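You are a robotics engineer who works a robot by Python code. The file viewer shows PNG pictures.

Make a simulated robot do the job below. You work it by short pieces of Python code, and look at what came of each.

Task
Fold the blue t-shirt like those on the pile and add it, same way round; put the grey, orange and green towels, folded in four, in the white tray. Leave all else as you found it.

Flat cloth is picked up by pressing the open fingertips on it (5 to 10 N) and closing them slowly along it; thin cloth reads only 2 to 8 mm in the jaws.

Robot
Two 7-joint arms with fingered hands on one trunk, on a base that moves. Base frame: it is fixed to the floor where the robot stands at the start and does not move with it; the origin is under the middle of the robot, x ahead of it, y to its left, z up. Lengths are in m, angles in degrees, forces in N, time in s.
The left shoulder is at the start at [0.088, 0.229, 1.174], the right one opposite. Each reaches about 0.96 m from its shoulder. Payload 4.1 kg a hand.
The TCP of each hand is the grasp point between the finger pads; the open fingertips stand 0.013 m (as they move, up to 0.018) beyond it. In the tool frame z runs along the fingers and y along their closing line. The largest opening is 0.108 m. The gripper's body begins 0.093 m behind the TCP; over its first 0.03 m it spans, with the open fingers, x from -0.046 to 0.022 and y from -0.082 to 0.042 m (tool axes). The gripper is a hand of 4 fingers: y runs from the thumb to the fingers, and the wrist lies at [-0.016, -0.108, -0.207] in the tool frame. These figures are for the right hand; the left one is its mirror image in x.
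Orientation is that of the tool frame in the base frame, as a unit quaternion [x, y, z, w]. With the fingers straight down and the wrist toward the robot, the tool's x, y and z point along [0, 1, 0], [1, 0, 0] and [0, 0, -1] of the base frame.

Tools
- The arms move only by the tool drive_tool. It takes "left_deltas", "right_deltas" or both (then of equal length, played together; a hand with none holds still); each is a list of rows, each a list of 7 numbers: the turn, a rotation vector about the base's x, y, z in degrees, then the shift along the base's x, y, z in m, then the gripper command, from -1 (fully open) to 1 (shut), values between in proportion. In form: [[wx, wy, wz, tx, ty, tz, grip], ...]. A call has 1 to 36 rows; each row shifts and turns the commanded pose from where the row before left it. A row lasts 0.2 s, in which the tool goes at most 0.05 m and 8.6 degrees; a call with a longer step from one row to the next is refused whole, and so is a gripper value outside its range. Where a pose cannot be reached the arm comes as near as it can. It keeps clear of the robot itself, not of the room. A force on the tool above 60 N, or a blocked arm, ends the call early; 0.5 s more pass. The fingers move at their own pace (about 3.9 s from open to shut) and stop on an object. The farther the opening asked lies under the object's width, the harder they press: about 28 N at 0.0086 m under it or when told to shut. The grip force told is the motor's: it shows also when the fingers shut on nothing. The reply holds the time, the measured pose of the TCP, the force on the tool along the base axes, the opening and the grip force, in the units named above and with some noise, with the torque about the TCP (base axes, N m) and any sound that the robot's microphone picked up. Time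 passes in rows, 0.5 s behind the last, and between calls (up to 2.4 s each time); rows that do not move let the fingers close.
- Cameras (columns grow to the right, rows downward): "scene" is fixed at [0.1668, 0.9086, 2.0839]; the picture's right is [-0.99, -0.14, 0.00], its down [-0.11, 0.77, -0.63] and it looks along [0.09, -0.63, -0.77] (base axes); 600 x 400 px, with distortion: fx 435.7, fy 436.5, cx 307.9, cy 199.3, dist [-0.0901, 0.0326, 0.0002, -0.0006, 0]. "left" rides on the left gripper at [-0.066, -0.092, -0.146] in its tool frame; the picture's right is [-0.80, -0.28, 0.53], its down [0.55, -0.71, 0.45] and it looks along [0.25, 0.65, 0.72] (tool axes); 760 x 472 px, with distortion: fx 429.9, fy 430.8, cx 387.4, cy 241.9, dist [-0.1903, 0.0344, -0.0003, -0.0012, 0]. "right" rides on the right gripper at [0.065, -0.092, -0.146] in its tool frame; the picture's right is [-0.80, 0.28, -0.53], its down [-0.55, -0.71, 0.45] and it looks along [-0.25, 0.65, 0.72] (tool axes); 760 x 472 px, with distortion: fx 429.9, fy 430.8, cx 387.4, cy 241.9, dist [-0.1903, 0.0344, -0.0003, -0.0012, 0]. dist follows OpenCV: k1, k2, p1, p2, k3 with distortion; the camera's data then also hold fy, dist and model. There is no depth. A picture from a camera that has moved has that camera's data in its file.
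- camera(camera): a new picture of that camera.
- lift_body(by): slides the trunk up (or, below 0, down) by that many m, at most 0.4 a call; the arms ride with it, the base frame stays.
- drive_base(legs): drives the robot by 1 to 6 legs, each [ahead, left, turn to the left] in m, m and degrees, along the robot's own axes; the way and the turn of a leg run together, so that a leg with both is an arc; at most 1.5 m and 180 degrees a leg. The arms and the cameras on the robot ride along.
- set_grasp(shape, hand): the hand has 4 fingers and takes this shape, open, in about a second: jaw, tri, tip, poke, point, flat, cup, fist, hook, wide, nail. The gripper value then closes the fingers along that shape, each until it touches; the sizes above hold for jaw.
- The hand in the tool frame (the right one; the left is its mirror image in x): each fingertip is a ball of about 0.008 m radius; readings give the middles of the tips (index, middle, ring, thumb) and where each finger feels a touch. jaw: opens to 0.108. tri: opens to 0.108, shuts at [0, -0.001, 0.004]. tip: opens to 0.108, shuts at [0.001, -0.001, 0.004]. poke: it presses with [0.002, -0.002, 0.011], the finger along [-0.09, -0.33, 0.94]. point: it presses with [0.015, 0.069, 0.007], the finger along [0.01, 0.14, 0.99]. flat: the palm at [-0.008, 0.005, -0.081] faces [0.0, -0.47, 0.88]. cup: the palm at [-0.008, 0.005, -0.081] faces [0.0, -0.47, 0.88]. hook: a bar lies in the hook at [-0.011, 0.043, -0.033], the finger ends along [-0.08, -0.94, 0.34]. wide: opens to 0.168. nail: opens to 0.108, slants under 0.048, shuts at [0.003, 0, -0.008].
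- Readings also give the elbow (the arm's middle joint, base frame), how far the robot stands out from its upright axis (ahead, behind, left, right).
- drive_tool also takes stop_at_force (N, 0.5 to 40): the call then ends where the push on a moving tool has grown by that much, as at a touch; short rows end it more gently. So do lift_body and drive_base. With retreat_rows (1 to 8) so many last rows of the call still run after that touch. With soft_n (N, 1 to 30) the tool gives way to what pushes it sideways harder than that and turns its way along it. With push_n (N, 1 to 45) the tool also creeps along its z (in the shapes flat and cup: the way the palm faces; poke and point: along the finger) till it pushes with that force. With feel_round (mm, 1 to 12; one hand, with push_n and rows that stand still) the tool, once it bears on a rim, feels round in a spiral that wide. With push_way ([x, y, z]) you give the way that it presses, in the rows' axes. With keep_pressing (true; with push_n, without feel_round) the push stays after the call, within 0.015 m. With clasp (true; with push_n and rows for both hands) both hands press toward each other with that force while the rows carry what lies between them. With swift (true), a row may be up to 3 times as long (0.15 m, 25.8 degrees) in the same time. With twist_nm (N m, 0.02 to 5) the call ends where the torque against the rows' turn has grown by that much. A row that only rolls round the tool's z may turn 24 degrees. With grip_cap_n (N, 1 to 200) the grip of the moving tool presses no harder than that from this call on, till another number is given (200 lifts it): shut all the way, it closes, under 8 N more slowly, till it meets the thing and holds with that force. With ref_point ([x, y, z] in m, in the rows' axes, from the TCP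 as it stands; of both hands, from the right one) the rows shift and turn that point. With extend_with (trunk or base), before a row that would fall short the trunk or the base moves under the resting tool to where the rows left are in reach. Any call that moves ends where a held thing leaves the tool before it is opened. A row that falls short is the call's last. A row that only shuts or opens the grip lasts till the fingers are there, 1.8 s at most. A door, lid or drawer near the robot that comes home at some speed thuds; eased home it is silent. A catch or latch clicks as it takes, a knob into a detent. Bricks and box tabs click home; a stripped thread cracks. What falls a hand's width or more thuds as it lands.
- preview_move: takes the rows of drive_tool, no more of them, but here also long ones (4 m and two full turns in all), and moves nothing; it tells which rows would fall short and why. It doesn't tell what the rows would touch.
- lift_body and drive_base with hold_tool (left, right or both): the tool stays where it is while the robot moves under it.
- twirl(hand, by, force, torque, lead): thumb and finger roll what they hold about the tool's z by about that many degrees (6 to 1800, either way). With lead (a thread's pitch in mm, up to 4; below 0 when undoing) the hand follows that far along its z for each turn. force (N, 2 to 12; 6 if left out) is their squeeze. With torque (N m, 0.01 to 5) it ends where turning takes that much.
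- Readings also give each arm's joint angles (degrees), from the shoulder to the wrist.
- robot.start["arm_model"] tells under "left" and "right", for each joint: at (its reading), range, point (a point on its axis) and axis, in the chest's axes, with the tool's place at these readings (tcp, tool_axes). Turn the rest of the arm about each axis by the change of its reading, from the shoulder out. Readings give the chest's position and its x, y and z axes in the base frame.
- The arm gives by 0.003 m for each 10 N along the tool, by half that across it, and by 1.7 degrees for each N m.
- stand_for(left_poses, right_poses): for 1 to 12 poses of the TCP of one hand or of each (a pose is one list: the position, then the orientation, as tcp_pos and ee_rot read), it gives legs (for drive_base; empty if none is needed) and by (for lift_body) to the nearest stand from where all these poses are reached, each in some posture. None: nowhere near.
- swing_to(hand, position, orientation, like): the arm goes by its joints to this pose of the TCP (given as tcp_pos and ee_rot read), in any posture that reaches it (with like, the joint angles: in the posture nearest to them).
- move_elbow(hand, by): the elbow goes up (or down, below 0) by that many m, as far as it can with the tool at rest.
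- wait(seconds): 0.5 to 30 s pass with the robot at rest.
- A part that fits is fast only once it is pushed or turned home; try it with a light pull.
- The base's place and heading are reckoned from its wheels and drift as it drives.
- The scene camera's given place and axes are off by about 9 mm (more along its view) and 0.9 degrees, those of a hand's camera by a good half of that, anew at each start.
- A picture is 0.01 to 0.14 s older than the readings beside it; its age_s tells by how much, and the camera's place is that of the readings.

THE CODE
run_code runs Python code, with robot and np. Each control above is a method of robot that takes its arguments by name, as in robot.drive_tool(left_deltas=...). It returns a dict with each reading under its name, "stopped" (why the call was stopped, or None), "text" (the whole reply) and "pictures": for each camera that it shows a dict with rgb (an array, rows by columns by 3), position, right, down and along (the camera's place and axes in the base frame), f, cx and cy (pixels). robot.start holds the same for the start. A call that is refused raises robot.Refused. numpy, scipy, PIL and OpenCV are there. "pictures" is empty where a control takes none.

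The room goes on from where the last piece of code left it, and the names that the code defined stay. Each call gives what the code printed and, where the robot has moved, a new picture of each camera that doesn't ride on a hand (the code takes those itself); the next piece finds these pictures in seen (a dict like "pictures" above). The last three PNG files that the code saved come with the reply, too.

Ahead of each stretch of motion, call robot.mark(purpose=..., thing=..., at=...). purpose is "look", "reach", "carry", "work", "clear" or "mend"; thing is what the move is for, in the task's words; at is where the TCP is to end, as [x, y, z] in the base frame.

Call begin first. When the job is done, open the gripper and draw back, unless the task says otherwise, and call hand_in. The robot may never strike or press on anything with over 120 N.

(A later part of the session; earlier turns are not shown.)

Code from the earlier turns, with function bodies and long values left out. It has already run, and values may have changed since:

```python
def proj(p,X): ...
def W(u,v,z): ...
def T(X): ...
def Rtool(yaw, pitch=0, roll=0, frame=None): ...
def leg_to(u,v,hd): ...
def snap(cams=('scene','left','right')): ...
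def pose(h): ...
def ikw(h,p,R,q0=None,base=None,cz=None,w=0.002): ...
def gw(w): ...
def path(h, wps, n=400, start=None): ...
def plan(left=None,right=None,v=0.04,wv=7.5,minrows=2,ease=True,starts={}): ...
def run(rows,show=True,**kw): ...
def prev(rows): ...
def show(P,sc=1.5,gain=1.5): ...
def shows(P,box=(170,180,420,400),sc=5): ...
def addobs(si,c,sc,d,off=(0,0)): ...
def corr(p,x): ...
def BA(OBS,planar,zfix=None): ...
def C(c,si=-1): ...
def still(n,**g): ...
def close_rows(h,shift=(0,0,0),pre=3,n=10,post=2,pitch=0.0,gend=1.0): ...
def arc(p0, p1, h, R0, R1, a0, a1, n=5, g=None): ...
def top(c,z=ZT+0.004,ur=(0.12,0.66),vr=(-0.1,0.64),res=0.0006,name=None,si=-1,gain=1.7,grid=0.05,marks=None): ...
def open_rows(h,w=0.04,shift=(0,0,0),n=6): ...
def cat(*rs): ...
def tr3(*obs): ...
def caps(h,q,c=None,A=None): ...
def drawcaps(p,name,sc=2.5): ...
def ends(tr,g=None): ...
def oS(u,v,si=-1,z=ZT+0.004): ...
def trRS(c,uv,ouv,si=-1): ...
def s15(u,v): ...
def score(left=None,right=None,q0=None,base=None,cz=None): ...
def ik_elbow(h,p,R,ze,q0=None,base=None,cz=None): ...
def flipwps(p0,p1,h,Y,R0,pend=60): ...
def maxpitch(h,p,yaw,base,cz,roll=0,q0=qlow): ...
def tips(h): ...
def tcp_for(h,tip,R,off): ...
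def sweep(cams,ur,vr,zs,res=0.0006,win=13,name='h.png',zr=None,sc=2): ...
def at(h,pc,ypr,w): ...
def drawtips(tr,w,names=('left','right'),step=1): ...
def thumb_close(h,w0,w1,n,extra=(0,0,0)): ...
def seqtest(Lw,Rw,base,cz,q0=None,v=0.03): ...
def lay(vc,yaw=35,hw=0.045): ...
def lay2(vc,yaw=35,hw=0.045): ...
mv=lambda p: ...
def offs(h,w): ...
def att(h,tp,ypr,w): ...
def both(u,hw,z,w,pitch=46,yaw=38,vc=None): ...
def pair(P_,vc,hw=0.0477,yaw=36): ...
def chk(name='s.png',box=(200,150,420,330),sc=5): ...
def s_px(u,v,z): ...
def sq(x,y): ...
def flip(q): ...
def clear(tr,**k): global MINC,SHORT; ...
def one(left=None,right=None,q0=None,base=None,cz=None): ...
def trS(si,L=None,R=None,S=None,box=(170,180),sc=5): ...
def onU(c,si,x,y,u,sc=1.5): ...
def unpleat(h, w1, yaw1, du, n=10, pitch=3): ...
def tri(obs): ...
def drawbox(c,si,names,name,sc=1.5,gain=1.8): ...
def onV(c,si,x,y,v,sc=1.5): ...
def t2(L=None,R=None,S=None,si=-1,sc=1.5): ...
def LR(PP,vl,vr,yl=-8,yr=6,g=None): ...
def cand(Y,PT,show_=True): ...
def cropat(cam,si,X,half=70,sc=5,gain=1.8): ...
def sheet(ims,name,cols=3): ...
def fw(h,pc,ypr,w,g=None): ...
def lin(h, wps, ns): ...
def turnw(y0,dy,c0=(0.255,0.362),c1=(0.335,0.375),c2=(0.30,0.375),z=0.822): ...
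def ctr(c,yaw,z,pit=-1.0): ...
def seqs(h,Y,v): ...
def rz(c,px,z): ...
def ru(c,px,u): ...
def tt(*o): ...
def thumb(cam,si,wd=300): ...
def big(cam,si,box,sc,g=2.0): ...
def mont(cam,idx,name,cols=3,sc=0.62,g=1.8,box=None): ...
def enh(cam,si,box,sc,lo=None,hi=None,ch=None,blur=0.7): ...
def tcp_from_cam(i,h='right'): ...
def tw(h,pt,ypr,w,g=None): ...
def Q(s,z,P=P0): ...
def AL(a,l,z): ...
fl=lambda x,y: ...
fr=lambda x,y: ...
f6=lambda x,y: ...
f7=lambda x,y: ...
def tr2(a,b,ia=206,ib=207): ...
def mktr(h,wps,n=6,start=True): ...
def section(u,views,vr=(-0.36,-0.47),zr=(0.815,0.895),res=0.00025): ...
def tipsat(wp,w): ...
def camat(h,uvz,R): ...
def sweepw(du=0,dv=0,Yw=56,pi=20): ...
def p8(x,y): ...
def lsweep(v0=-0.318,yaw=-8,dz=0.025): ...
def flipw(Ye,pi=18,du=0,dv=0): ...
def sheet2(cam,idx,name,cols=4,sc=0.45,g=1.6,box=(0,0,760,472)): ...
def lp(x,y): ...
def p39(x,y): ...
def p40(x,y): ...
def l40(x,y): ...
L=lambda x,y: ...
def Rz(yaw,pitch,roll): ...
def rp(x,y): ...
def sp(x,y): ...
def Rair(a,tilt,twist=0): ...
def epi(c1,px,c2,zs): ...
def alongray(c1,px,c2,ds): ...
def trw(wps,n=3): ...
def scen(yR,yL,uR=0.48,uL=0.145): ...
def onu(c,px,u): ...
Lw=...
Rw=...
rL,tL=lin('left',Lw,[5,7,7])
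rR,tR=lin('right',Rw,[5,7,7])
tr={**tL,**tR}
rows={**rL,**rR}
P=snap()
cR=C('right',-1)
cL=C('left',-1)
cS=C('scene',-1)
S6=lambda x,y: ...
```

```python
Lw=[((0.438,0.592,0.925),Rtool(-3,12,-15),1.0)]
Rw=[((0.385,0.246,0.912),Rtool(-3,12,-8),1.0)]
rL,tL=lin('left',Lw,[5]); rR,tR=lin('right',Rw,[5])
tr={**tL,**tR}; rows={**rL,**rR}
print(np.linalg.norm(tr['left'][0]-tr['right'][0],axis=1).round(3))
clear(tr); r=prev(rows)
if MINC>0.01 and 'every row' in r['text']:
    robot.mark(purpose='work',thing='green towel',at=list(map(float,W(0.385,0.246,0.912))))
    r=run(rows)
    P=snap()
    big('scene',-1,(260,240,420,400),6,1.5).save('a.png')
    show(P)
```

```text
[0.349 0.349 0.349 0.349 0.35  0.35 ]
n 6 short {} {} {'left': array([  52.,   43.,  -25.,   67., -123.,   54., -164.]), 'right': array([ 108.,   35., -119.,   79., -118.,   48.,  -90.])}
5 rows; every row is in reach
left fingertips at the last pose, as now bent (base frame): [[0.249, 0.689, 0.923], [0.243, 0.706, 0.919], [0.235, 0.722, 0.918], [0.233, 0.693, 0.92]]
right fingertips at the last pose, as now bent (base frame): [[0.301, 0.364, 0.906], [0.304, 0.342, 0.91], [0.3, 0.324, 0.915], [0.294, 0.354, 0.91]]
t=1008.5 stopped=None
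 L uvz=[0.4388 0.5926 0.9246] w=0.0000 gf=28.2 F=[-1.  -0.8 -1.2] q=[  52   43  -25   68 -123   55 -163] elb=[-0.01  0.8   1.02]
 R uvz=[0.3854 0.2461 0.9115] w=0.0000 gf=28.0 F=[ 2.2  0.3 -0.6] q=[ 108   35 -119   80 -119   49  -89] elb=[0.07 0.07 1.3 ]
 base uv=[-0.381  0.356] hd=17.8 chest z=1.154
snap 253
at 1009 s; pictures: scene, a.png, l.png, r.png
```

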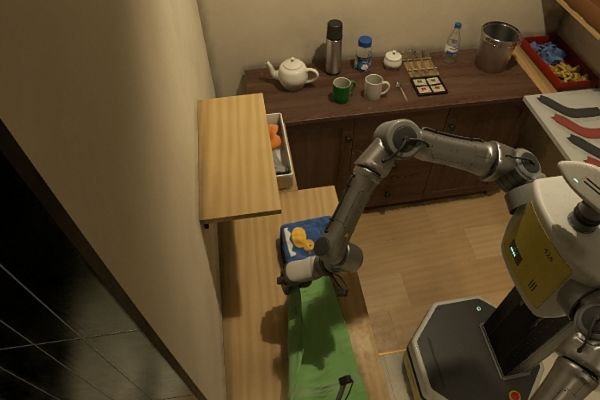

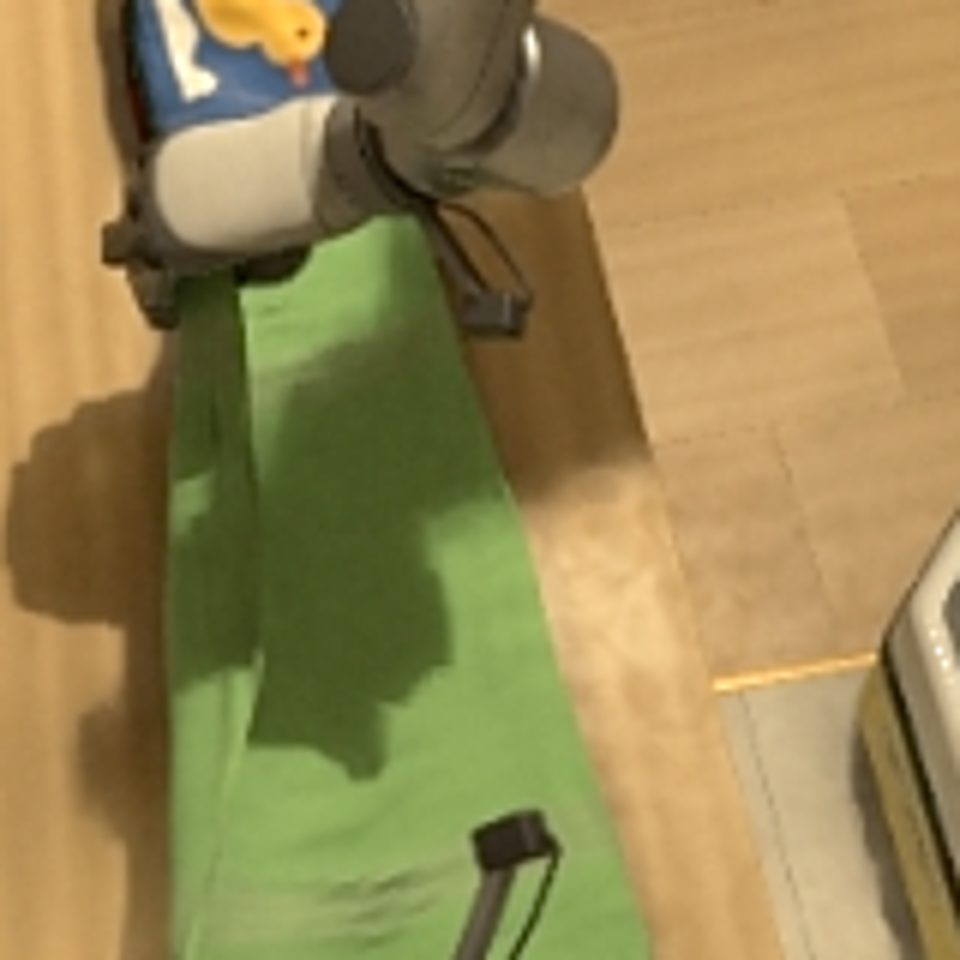

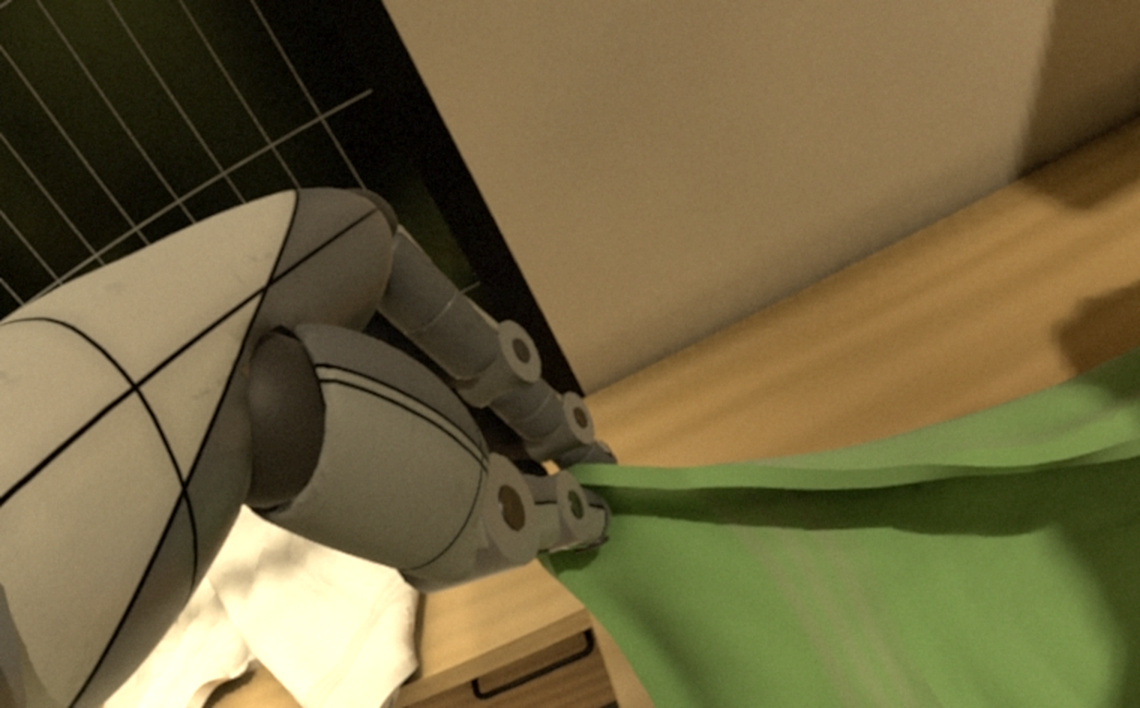

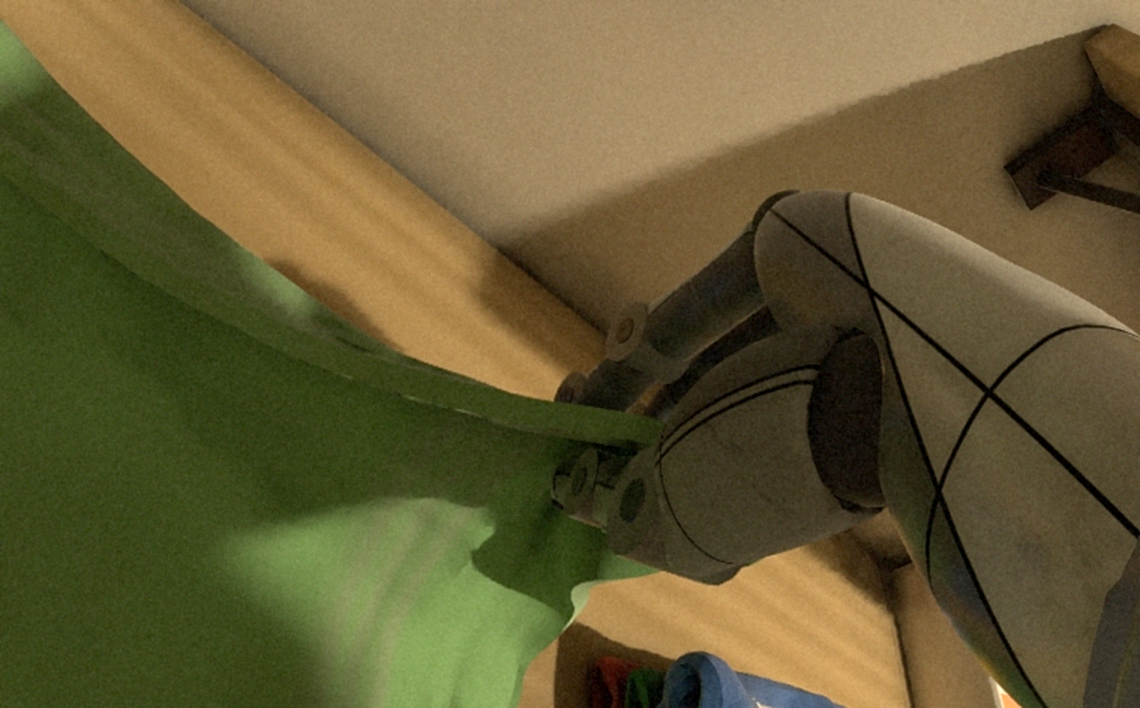

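```python
cR=C('right',-1);cL=C('left',-1);cS=C('scene',-1)
print('hem',[rz(cS,S6(x,y),0.818).round(3) for x,y in [(420,215),(462,345),(515,495),(570,690),(610,820),(652,950)]])
print('right side',[rz(cS,S6(x,y),0.818).round(3) for x,y in [(410,212),(375,217)]])
print('right side R',[rz(cR,(x/1.5,y/1.5),0.82).round(3) for x,y in [(560,635),(528,665),(520,705)]])
print('left side L',[[rz(cL,(x/1.5,y/1.5),z).round(3) for z in(0.82,0.85)] for x,y in [(590,612),(620,650),(655,705)]])
Lw=[((0.39,0.592,0.938),Rtool(-2,16,-13),1.0),((0.325,0.590,0.908),Rtool(-2,24,-10),1.0),((0.275,0.588,0.865),Rtool(-2,32,-6),1.0)]
Rw=[((0.372,0.246,0.898),Rtool(-2,16,-8),1.0),((0.338,0.244,0.876),Rtool(-2,24,-6),1.0),((0.312,0.243,0.853),Rtool(-2,32,-4),1.0)]
rL,tL=lin('left',Lw,[4,5,5]); rR,tR=lin('right',Rw,[4,5,5])
tr={**tL,**tR}; rows={**rL,**rR}
print(np.linalg.norm(tr['left'][0]-tr['right'][0],axis=1).round(3))
clear(tr); r=prev(rows)
```

```text
hem [array([0.255, 0.16 , 0.818]), array([0.248, 0.24 , 0.818]), array([0.239, 0.326, 0.818]), array([0.234, 0.43 , 0.818]), array([0.229, 0.494, 0.818]), array([0.224, 0.555, 0.818])]
right side [array([0.26 , 0.157, 0.818]), array([0.279, 0.157, 0.818])]
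right side R [array([0.393, 0.178, 0.82 ]), array([0.374, 0.192, 0.82 ]), array([0.357, 0.192, 0.82 ])]
left side L [[array([0.467, 0.618, 0.82 ]), array([0.448, 0.612, 0.85 ])], [array([0.445, 0.611, 0.82 ]), array([0.428, 0.606, 0.85 ])], [array([0.417, 0.605, 0.82 ]), array([0.404, 0.601, 0.85 ])]]
[0.351 0.35  0.349 0.349 0.349 0.348 0.348 0.348 0.348 0.348 0.347 0.347 0.347 0.347 0.347]
n 15 short {} {} {'left': array([  20.,   47.,  -18.,  116., -163.,   52., -136.]), 'right': array([ 100.,   34., -120.,  106., -160.,   76.,  -50.])}
14 rows; every row is in reach
left fingertips at the last pose, as now bent (base frame): [[0.095, 0.636, 0.865], [0.089, 0.654, 0.863], [0.08, 0.67, 0.863], [0.081, 0.641, 0.858]]
right fingertips at the last pose, as now bent (base frame): [[0.232, 0.34, 0.853], [0.235, 0.317, 0.854], [0.231, 0.299, 0.855], [0.224, 0.329, 0.852]]
at 1009 s; pictures: scene
```

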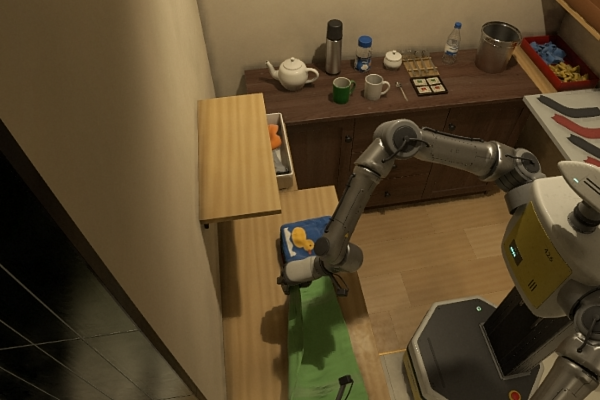

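```python
Lw=[((0.39,0.589,0.938),Rtool(0,16,-13),1.0),((0.322,0.584,0.908),Rtool(2,24,-10),1.0),((0.272,0.579,0.865),Rtool(4,31,-6),1.0)]
Rw=[((0.374,0.243,0.898),Rtool(0,16,-8),1.0),((0.343,0.238,0.876),Rtool(2,24,-6),1.0),((0.32,0.235,0.853),Rtool(4,31,-4),1.0)]
rL,tL=lin('left',Lw,[4,5,5]); rR,tR=lin('right',Rw,[4,5,5])
tr={**tL,**tR}; rows={**rL,**rR}
clear(tr); r=prev(rows)
if MINC>0.01 and 'every row' in r['text']:
    robot.mark(purpose='work',thing='green towel',at=list(map(float,W(0.32,0.235,0.853))))
    r=run(rows)
    P=snap()
    big('scene',-1,(260,240,420,400),6,1.5).save('a.png')
    show(P)
```

```text
n 15 short {'left': ((0.003), (2.6), 14)} {} {'left': array([  12.,   17.,    6.,  117., -163.,   61., -171.]), 'right': array([ 107.,   29., -132.,  106., -163.,   67.,  -38.])}
14 rows; left hand would fall short: row 13, 14 (row 13: joint 5 at its end (1 is at the shoulder); short by 0.006 m and 1.0 degrees; another posture of the arm reaches the last pose; with extend_with the robot looks for a place from which the rows are in reach)
left fingertips at the last pose, as now bent (base frame): [[0.095, 0.627, 0.865], [0.087, 0.645, 0.863], [0.077, 0.659, 0.863], [0.081, 0.63, 0.858]]
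right fingertips at the last pose, as now bent (base frame): [[0.24, 0.335, 0.853], [0.246, 0.313, 0.854], [0.244, 0.294, 0.855], [0.234, 0.323, 0.852]]
at 1009 s; pictures: scene
```

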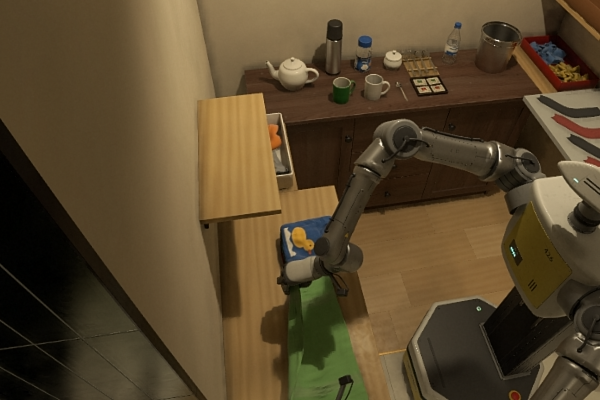

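```python
Lw=[((0.39,0.589,0.938),Rtool(-3,13,-14),1.0),((0.322,0.584,0.908),Rtool(-3,14,-13),1.0),((0.272,0.579,0.865),Rtool(-3,15,-12),1.0),((0.238,0.576,0.838),Rtool(-3,15,-10),1.0),((0.18,0.58,0.86),Rtool(-5,12,-10),1.0)]
Rw=[((0.374,0.243,0.898),Rtool(-1,16,-8),1.0),((0.343,0.238,0.876),Rtool(0,22,-6),1.0),((0.32,0.235,0.853),Rtool(1,28,-4),1.0),((0.305,0.233,0.838),Rtool(1,30,-3),1.0),((0.22,0.23,0.86),Rtool(0,22,-3),1.0)]
rL,tL=lin('left',Lw,[4,5,5,3,4]); rR,tR=lin('right',Rw,[4,5,5,3,4])
tr={**tL,**tR}; rows={**rL,**rR}
clear(tr); r=prev(rows)
```

```text
n 22 short {} {('right', 'pile'): ((0.052), 'palm', 17)} {'left': array([  22.,   58.,  -21.,  122., -139.,   64., -134.]), 'right': array([ 107.,   37., -124.,  121., -154.,   74.,  -45.])}
21 rows; every row is in reach
left fingertips at the last pose, as now bent (base frame): [[0.006, 0.598, 0.857], [0.0, 0.617, 0.855], [-0.008, 0.633, 0.855], [-0.01, 0.603, 0.855]]
right fingertips at the last pose, as now bent (base frame): [[0.147, 0.3, 0.858], [0.152, 0.278, 0.859], [0.149, 0.259, 0.861], [0.141, 0.289, 0.859]]
at 1009 s; pictures: scene
```

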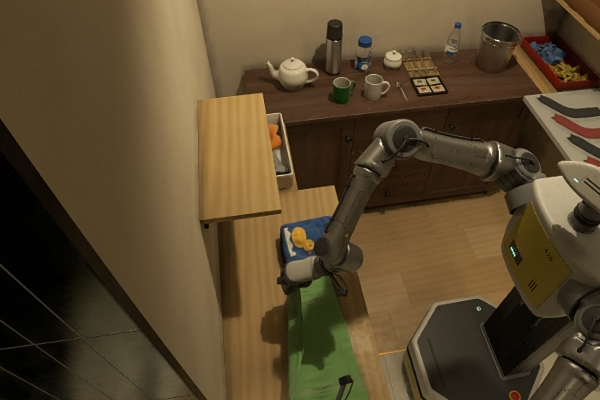

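```python
rL,tL=lin('left',Lw[:3],[4,5,5]); rR,tR=lin('right',Rw[:3],[4,5,5])
rows={**rL,**rR}
robot.mark(purpose='work',thing='green towel',at=list(map(float,W(0.32,0.235,0.853))))
r=run(rows)
P=snap()
big('scene',-1,(260,240,420,400),6,1.5).save('a.png')
show(P)
```

```text
t=1011.9 stopped=None
 L uvz=[0.2716 0.5787 0.8649] w=0.0000 gf=27.6 F=[-1.9 -0.1 -1. ] q=[  30   53  -23  108 -139   59 -139] elb=[-0.12  0.87  0.97]
 R uvz=[0.3191 0.2351 0.8527] w=0.0000 gf=28.1 F=[ 1.6  1.2 -0.2] q=[ 100   37 -119  106 -160   68  -54] elb=[0.07 0.04 1.26]
 base uv=[-0.381  0.356] hd=17.8 chest z=1.155
snap 254
at 1012 s; pictures: scene, a.png, l.png, r.png
```

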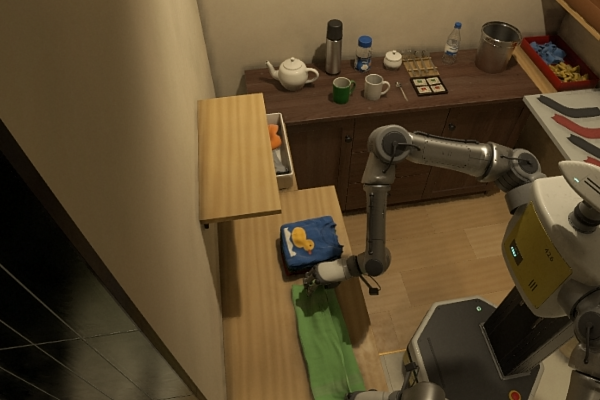

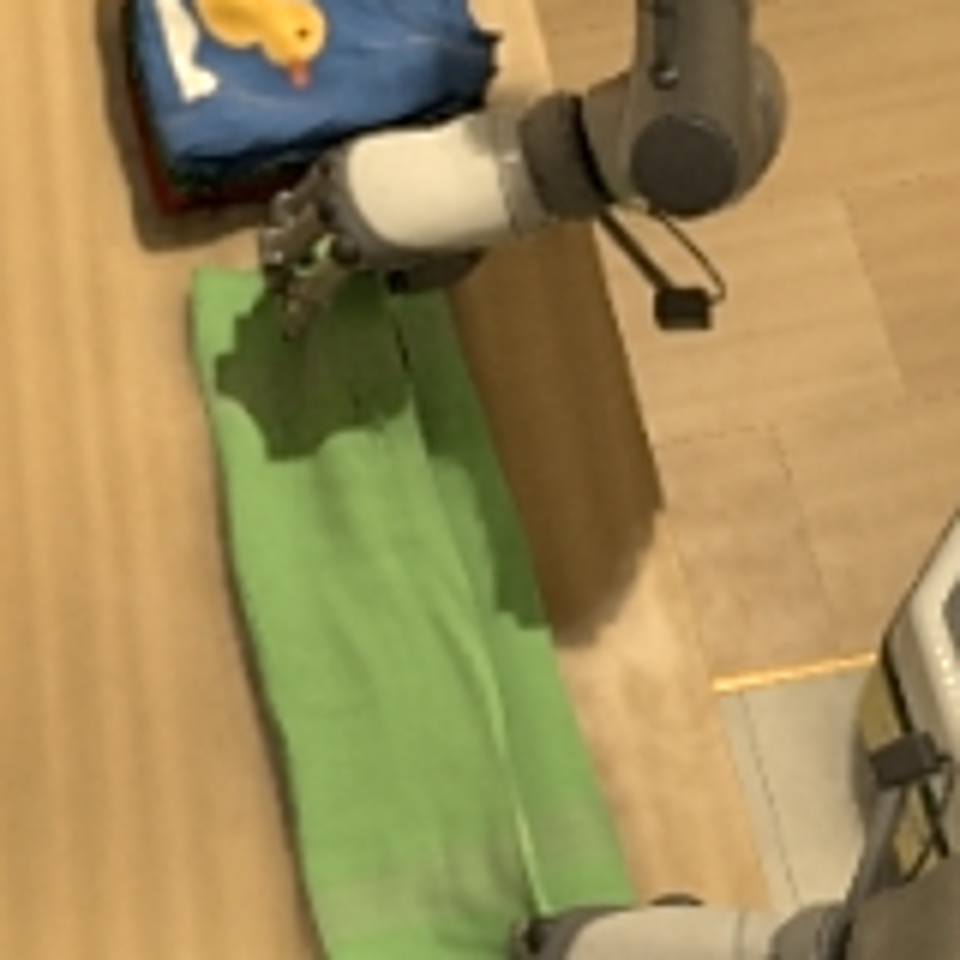

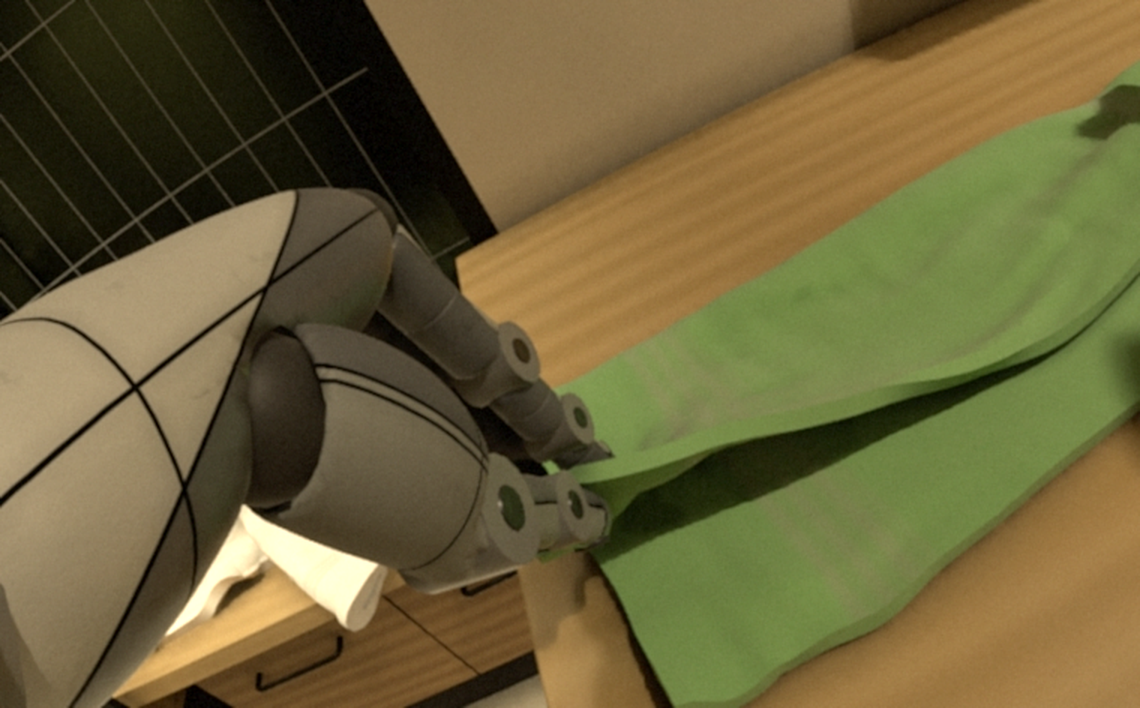

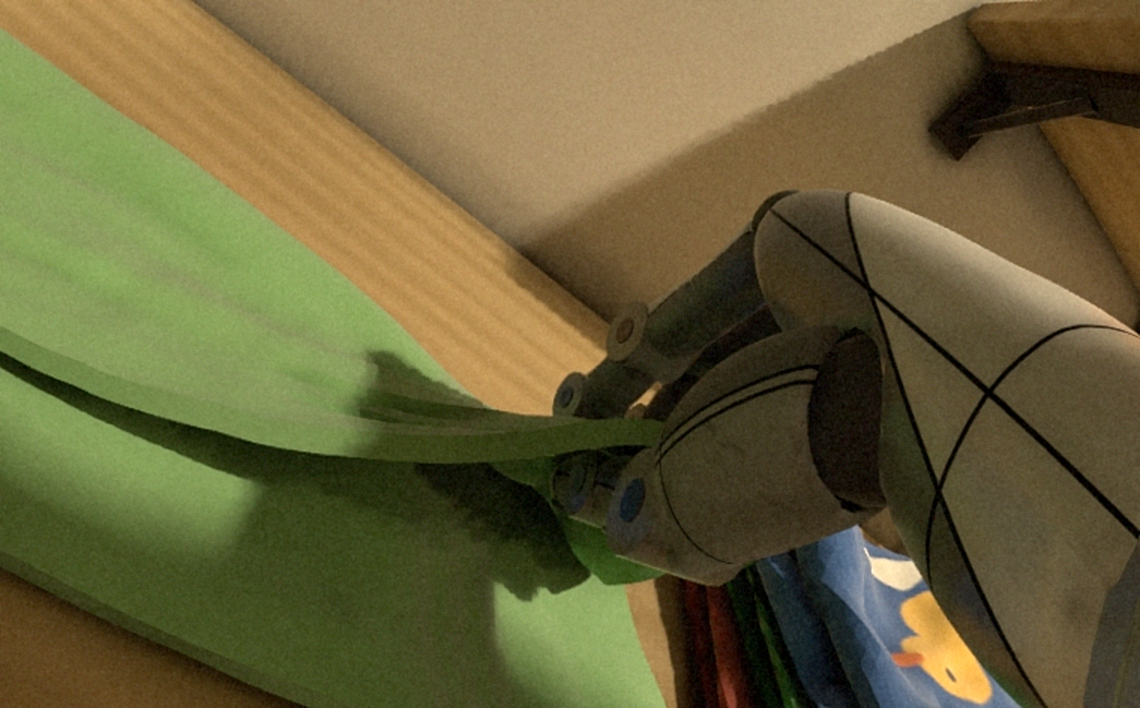

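```python
cR=C('right',-1);cL=C('left',-1);cS=C('scene',-1)
f=lambda c,pts,z:[tuple(rz(c,(x/1.5,y/1.5),z).round(3)[:2].tolist()) for x,y in pts]
print('L lower side',f(cL,[(595,555),(635,635),(672,705)],0.819))
print('L lower hem',f(cL,[(735,703),(800,660),(890,610),(1000,515),(1135,408)],0.819))
print('L top hem',f(cL,[(1000,360),(1070,322),(1135,265)],0.825))
print('L spine',f(cL,[(560,387),(720,297),(900,187),(1030,120)],0.828))
print('R lower hem',f(cR,[(0,553),(150,622),(330,703)],0.819))
print('R lower side',f(cR,[(625,588),(645,650),(665,705)],0.819))
print('R top hem',f(cR,[(0,330),(100,378)],0.826))
print('R spine',f(cR,[(0,30),(200,165),(350,280),(470,392)],0.828))
print('S spine',[tuple(rz(cS,S6(x,y),0.824).round(3)[:2].tolist()) for x,y in [(195,272),(235,560),(285,740),(330,950)]])
print('S right side',[tuple(rz(cS,S6(x,y),0.828).round(3)[:2].tolist()) for x,y in [(200,270),(262,275)]])
print('S top hem',[tuple(rz(cS,S6(x,y),0.826).round(3)[:2].tolist()) for x,y in [(425,460),(470,590),(500,740)]])
print('S lower hem',[tuple(rz(cS,S6(x,y),0.818).round(3)[:2].tolist()) for x,y in [(445,295),(515,495),(570,690),(632,895)]])
```

```text
L lower side [(0.286, 0.587), (0.25, 0.583), (0.224, 0.579)]
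L lower hem [(0.217, 0.563), (0.22, 0.542), (0.22, 0.514), (0.227, 0.472), (0.231, 0.414)]
L top hem [(0.271, 0.436), (0.269, 0.405), (0.274, 0.365)]
L spine [(0.371, 0.577), (0.374, 0.496), (0.385, 0.392), (0.384, 0.307)]
R lower hem [(0.235, 0.34), (0.241, 0.312), (0.245, 0.275)]
R lower side [(0.334, 0.191), (0.31, 0.183), (0.292, 0.177)]
R top hem [(0.271, 0.372), (0.277, 0.35)]
R spine [(0.372, 0.479), (0.385, 0.394), (0.384, 0.327), (0.369, 0.27)]
S spine [(0.382, 0.176), (0.385, 0.338), (0.376, 0.432), (0.371, 0.531)]
S right side [(0.379, 0.178), (0.347, 0.186)]
S top hem [(0.281, 0.303), (0.273, 0.374), (0.274, 0.45)]
S lower hem [(0.251, 0.21), (0.239, 0.326), (0.234, 0.43), (0.227, 0.53)]
at 1012 s; pictures: none, as the robot has not moved
```

```python
Lw=[((0.245,0.571,0.85),Rtool(-3,15,-11),1.0),((0.231,0.567,0.836),Rtool(-3,15,-10),1.0)]
Rw=[((0.300,0.228,0.846),Rtool(0,28,-4),1.0),((0.288,0.224,0.838),Rtool(0,28,-3),1.0)]
rL,tL=lin('left',Lw,[3,3]); rR,tR=lin('right',Rw,[3,3])
tr={**tL,**tR}; rows={**rL,**rR}
clear(tr); r=prev(rows)
if MINC>0.01 and 'every row' in r['text']:
    r=run(rows)
    P=snap()
    big('scene',-1,(260,240,420,400),6,1.5).save('a.png')
    show(P)
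```

```text
n 7 short {} {('right', 'pile'): ((0.045), 'palm', 6)} {'left': array([  25.,   52.,  -24.,  114., -146.,   61., -135.]), 'right': array([  99.,   38., -120.,  110., -162.,   73.,  -50.])}
6 rows; every row is in reach
left fingertips at the last pose, as now bent (base frame): [[0.059, 0.602, 0.834], [0.053, 0.62, 0.831], [0.044, 0.636, 0.831], [0.044, 0.607, 0.831]]
right fingertips at the last pose, as now bent (base frame): [[0.215, 0.315, 0.838], [0.218, 0.292, 0.838], [0.216, 0.274, 0.84], [0.208, 0.303, 0.837]]
t=1013.7 stopped=None
 L uvz=[0.2311 0.5671 0.8367] w=0.0000 gf=28.0 F=[-1.6 -1.2 -0.3] q=[  25   52  -24  115 -147   61 -135] elb=[-0.15  0.87  0.95]
 R uvz=[0.2888 0.2232 0.8382] w=0.0000 gf=28.2 F=[2.8 1.3 1.5] q=[  99   38 -120  111 -163   74  -51] elb=[0.07 0.03 1.25]
 base uv=[-0.381  0.356] hd=17.8 chest z=1.155
snap 255
at 1014 s; pictures: scene, a.png, l.png, r.png
```

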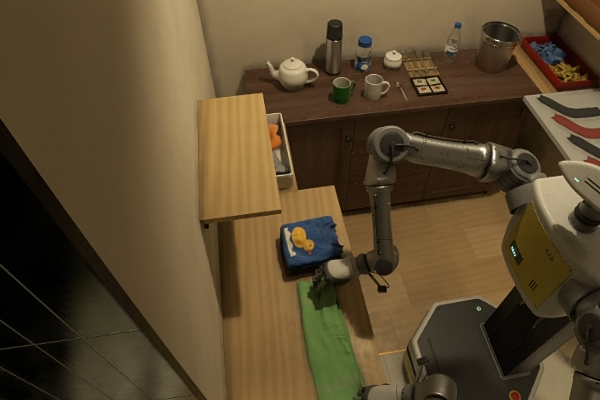

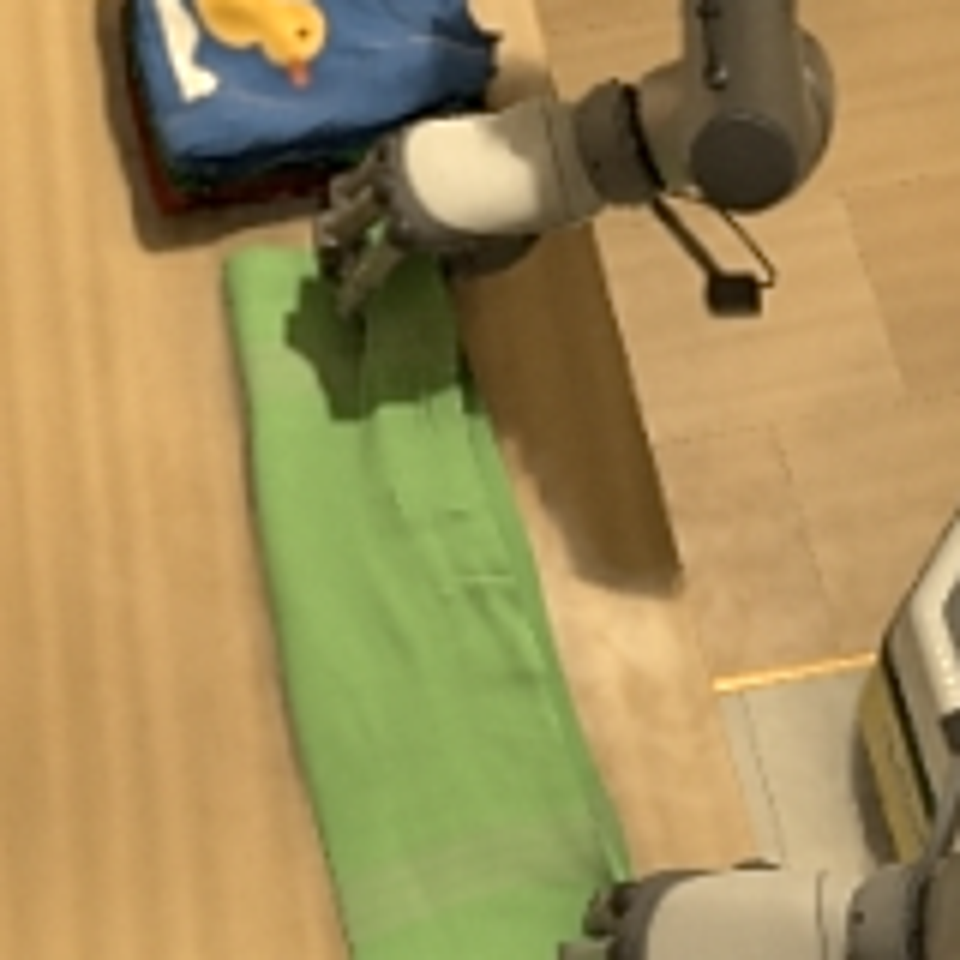

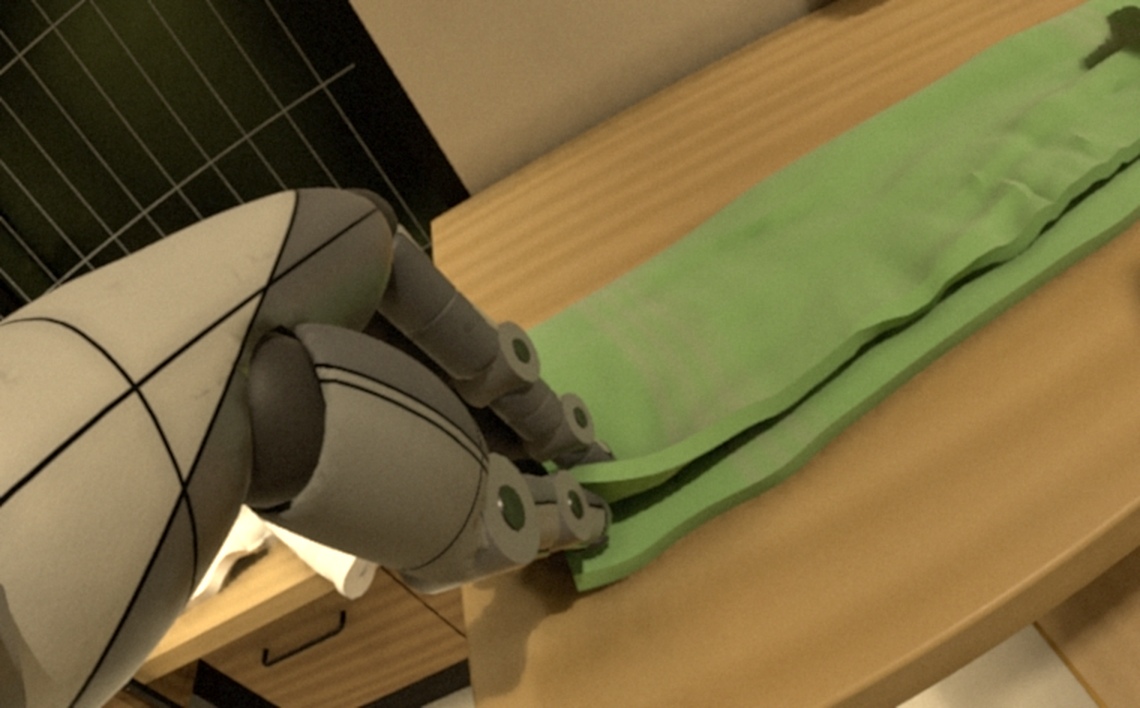

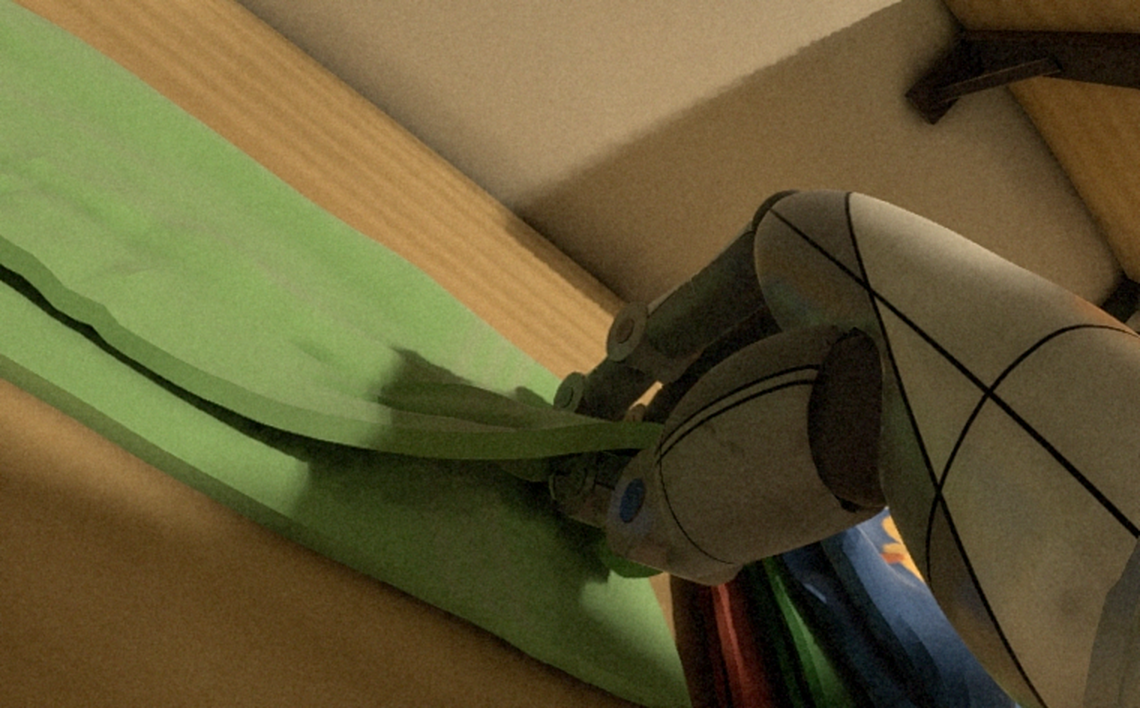

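```python
def scenL(y1,y3,y6):
    Lw=[((0.20,0.567,0.88),Rtool(-15,12,-5)),((0.30,0.50,0.83),Rtool(y1,3,0)),((0.295,0.57,0.83),Rtool(y1,3,0)),((0.27,0.66,0.86),Rtool(y3,25,0)),((0.28,0.655,0.812),Rtool(y3,39,0)),((0.295,0.625,0.815),Rtool(y3,39,0)),((0.30,0.46,0.99),Rtool(y6,20,0)),((0.31,0.275,0.845),Rtool(y6,3,0)),((0.31,0.24,0.9),Rtool(y6,0,0))]
    return {'left':trw([(T(pose('left')[0]),pose('left')[1])]+Lw)}
for base in [None,(-0.38,0.5,0),(-0.36,0.55,-20),(-0.33,0.62,-30),(-0.30,0.7,-40)]:
    for ys in((-45,-60,-60),(-60,-75,-75)):
        print(base,ys); clear(scenL(*ys),base=base)
```

```text
None (-45, -60, -60)
n 28 short {'left': ((0.01), (7.9), 9)} {('right', 'pile'): ((0.045), 'palm', 0), 'arms': ((-0.013), 'fing', 'fing', 25)} {'left': array([ 122.,    4., -146.,   64., -146.,  -24.,  -63.])}
None (-60, -75, -75)
n 28 short {'left': ((0.017), (13.4), 6)} {('right', 'pile'): ((0.045), 'palm', 0), 'arms': ((-0.021), 'fing', 'fing', 25)} {'left': array([ 117.,    8., -138.,   59., -159.,  -33.,  -69.])}
(-0.38, 0.5, 0) (-45, -60, -60)
n 28 short {'left': ((0.005), (3.7), 10)} {'arms': ((-0.005), 'cam', 'palm', 24)} {'left': array([ 117.,  -13., -146.,   39., -163.,  -31.,  -35.])}
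(-0.38, 0.5, 0) (-60, -75, -75)
n 28 short {'left': ((0.013), (10.1), 9)} {'arms': ((-0.007), 'cam', 'palm', 24)} {'left': array([ 110.,  -14., -146.,   25., -160.,  -45.,  -51.])}
(-0.36, 0.55, -20) (-45, -60, -60)
n 28 short {} {('right', 'pile'): ((0.035), 'palm', 27), 'arms': ((0.059), 'fing', 'fing', 26)} {'left': array([  86.,   29.,  -83.,   60.,  -91.,   44., -169.])}
(-0.36, 0.55, -20) (-60, -75, -75)
n 28 short {'left': ((0.003), (2.2), 9)} {('right', 'pile'): ((0.035), 'palm', 27), 'arms': ((0.051), 'fing', 'fing', 26)} {'left': array([ 118.,    9., -146.,   60., -154.,  -25.,  -57.])}
(-0.33, 0.62, -30) (-45, -60, -60)
n 28 short {} {('right', 'pile'): ((0.038), 'palm', 0)} {'left': array([  73.,   31.,  -58.,   66., -116.,   59., -161.])}
(-0.33, 0.62, -30) (-60, -75, -75)
n 28 short {} {('right', 'pile'): ((0.038), 'palm', 0)} {'left': array([ 118.,   14., -146.,   68., -160.,  -17.,  -48.])}
(-0.3, 0.7, -40) (-45, -60, -60)
n 28 short {} {} {'left': array([  64.,   28.,  -39.,   68., -133.,   71., -160.])}
(-0.3, 0.7, -40) (-60, -75, -75)
n 28 short {} {} {'left': array([  83.,   38.,  -84.,   63.,  -90.,   42., -171.])}
at 1014 s; pictures: none, as the robot has not moved
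```

```python
c=C('left',247)
print('easel feet',[rz(c,(x/1.5,y/1.5),0.03).round(2) for x,y in [(520,597),(415,660),(500,700),(550,570)]])
print('vanity foot',[rz(c,(x/1.5,y/1.5),0.0).round(2) for x,y in [(790,400),(975,603),(985,555)]])
c=C('left',251)
print('bench',[rz(c,(x/1.5,y/1.5),0.0).round(2) for x,y in [(338,703),(335,650),(540,570),(310,670)]])
Lw=[tw('left',(0.214,0.567,0.834),(-3,15,-10),0.034),tw('left',(0.198,0.569,0.842),(-5,14,-8),0.05),((0.20,0.565,0.90),Rtool(-14,10,-3),gw(0.07))]
Rw=[tw('right',(0.268,0.223,0.834),(0,26,-3),0.034),tw('right',(0.222,0.221,0.836),(0,20,-3),0.05),((0.19,0.225,0.90),Rtool(-5,12,0),gw(0.07))]
print([np.round(w[0],3) for w in Lw],[np.round(w[0],3) for w in Rw]); print([t.round(3) for t in tips('left')],[t.round(3) for t in tips('right')])
rL,tL=lin('left',Lw,[7,5,4]); rR,tR=lin('right',Rw,[7,5,4])
tr={**tL,**tR}; rows={**rL,**rR}
clear(tr); r=prev(rows)
```

```text
easel feet [array([-0.67,  2.62,  0.03]), array([-1.28,  2.68,  0.03]), array([-0.78,  2.11,  0.03]), array([-0.5 ,  2.66,  0.03])]
vanity foot [array([0.73, 2.68, 0.  ]), array([0.65, 1.39, 0.  ]), array([0.75, 1.48, 0.  ])]
bench [array([0.65, 1.39, 0.  ]), array([0.79, 1.4 , 0.  ]), array([0.79, 0.88, 0.  ]), array([0.76, 1.47, 0.  ])]
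[array([0.237, 0.563, 0.844]), array([0.229, 0.564, 0.853]), array([0.2  , 0.565, 0.9  ])] [array([0.289, 0.226, 0.848]), array([0.252, 0.224, 0.85 ]), array([0.19 , 0.225, 0.9  ])]
[array([0.238, 0.557, 0.834]), array([0.238, 0.575, 0.832]), array([0.235, 0.593, 0.831]), array([0.225, 0.566, 0.831])] [array([0.301, 0.236, 0.838]), array([0.297, 0.212, 0.839]), array([0.289, 0.195, 0.84 ]), array([0.291, 0.226, 0.839])]
n 17 short {} {('right', 'pile'): ((0.044), 'palm', 0)} {'left': array([  33.,   58.,  -24.,  119., -133.,   70., -143.]), 'right': array([ 110.,   46., -117.,  123., -138.,   67.,  -55.])}
16 rows; every row is in reach
left fingertips at the last pose, as now bent (base frame): [[0.028, 0.59, 0.895], [0.025, 0.609, 0.895], [0.019, 0.626, 0.897], [0.014, 0.597, 0.894]]
right fingertips at the last pose, as now bent (base frame): [[0.121, 0.286, 0.897], [0.123, 0.263, 0.897], [0.12, 0.245, 0.899], [0.113, 0.275, 0.899]]
at 1014 s; pictures: scene
```

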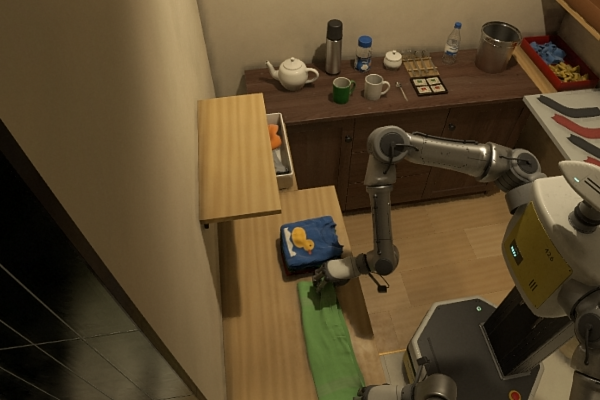

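```python
Lw=[((0.226,0.566,0.836),Rtool(-3,15,-10),1.0),tw('left',(0.210,0.567,0.834),(-3,15,-10),0.034),tw('left',(0.195,0.569,0.842),(-5,14,-8),0.05),((0.20,0.565,0.92),Rtool(-12,10,-3),gw(0.07))]
Rw=[((0.282,0.223,0.838),Rtool(0,27,-3),1.0),tw('right',(0.264,0.223,0.834),(0,26,-3),0.034),tw('right',(0.220,0.221,0.836),(0,20,-3),0.05),((0.18,0.225,0.93),Rtool(0,12,0),gw(0.07))]
rL,tL=lin('left',Lw,[2,7,5,5]); rR,tR=lin('right',Rw,[2,7,5,5])
tr={**tL,**tR}; rows={**rL,**rR}
clear(tr); r=prev(rows)
if MINC>0.01 and 'every row' in r['text']:
    robot.mark(purpose='clear',thing='green towel',at=list(map(float,W(0.18,0.225,0.93))))
    r=run(rows)
    P=snap()
    big('scene',-1,(260,240,420,400),6,1.5).save('a.png')
    show(P)
```

```text
n 20 short {} {('right', 'pile'): ((0.044), 'palm', 2)} {'left': array([  35.,   58.,  -23.,  120., -132.,   74., -141.]), 'right': array([ 115.,   50., -118.,  127., -137.,   63.,  -59.])}
19 rows; every row is in reach
left fingertips at the last pose, as now bent (base frame): [[0.028, 0.589, 0.915], [0.025, 0.608, 0.914], [0.019, 0.625, 0.917], [0.014, 0.596, 0.914]]
right fingertips at the last pose, as now bent (base frame): [[0.11, 0.284, 0.927], [0.114, 0.261, 0.927], [0.113, 0.243, 0.93], [0.104, 0.272, 0.929]]
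t=1018.6 stopped=None
 L uvz=[0.1997 0.5642 0.9191] w=0.0700 gf=0.1 F=[-1.2 -0.3 -1.2] q=[  35   58  -23  121 -132   74 -140] elb=[-0.11  0.89  1.01]
 R uvz=[0.1795 0.2251 0.9305] w=0.0666 gf=0.0 F=[ 1.9  0.8 -1.4] q=[ 115   50 -118  127 -138   63  -59] elb=[ 0.02 -0.01  1.36]
 base uv=[-0.381  0.356] hd=17.8 chest z=1.155
snap 256
at 1019 s; pictures: scene, a.png, l.png, r.png
```

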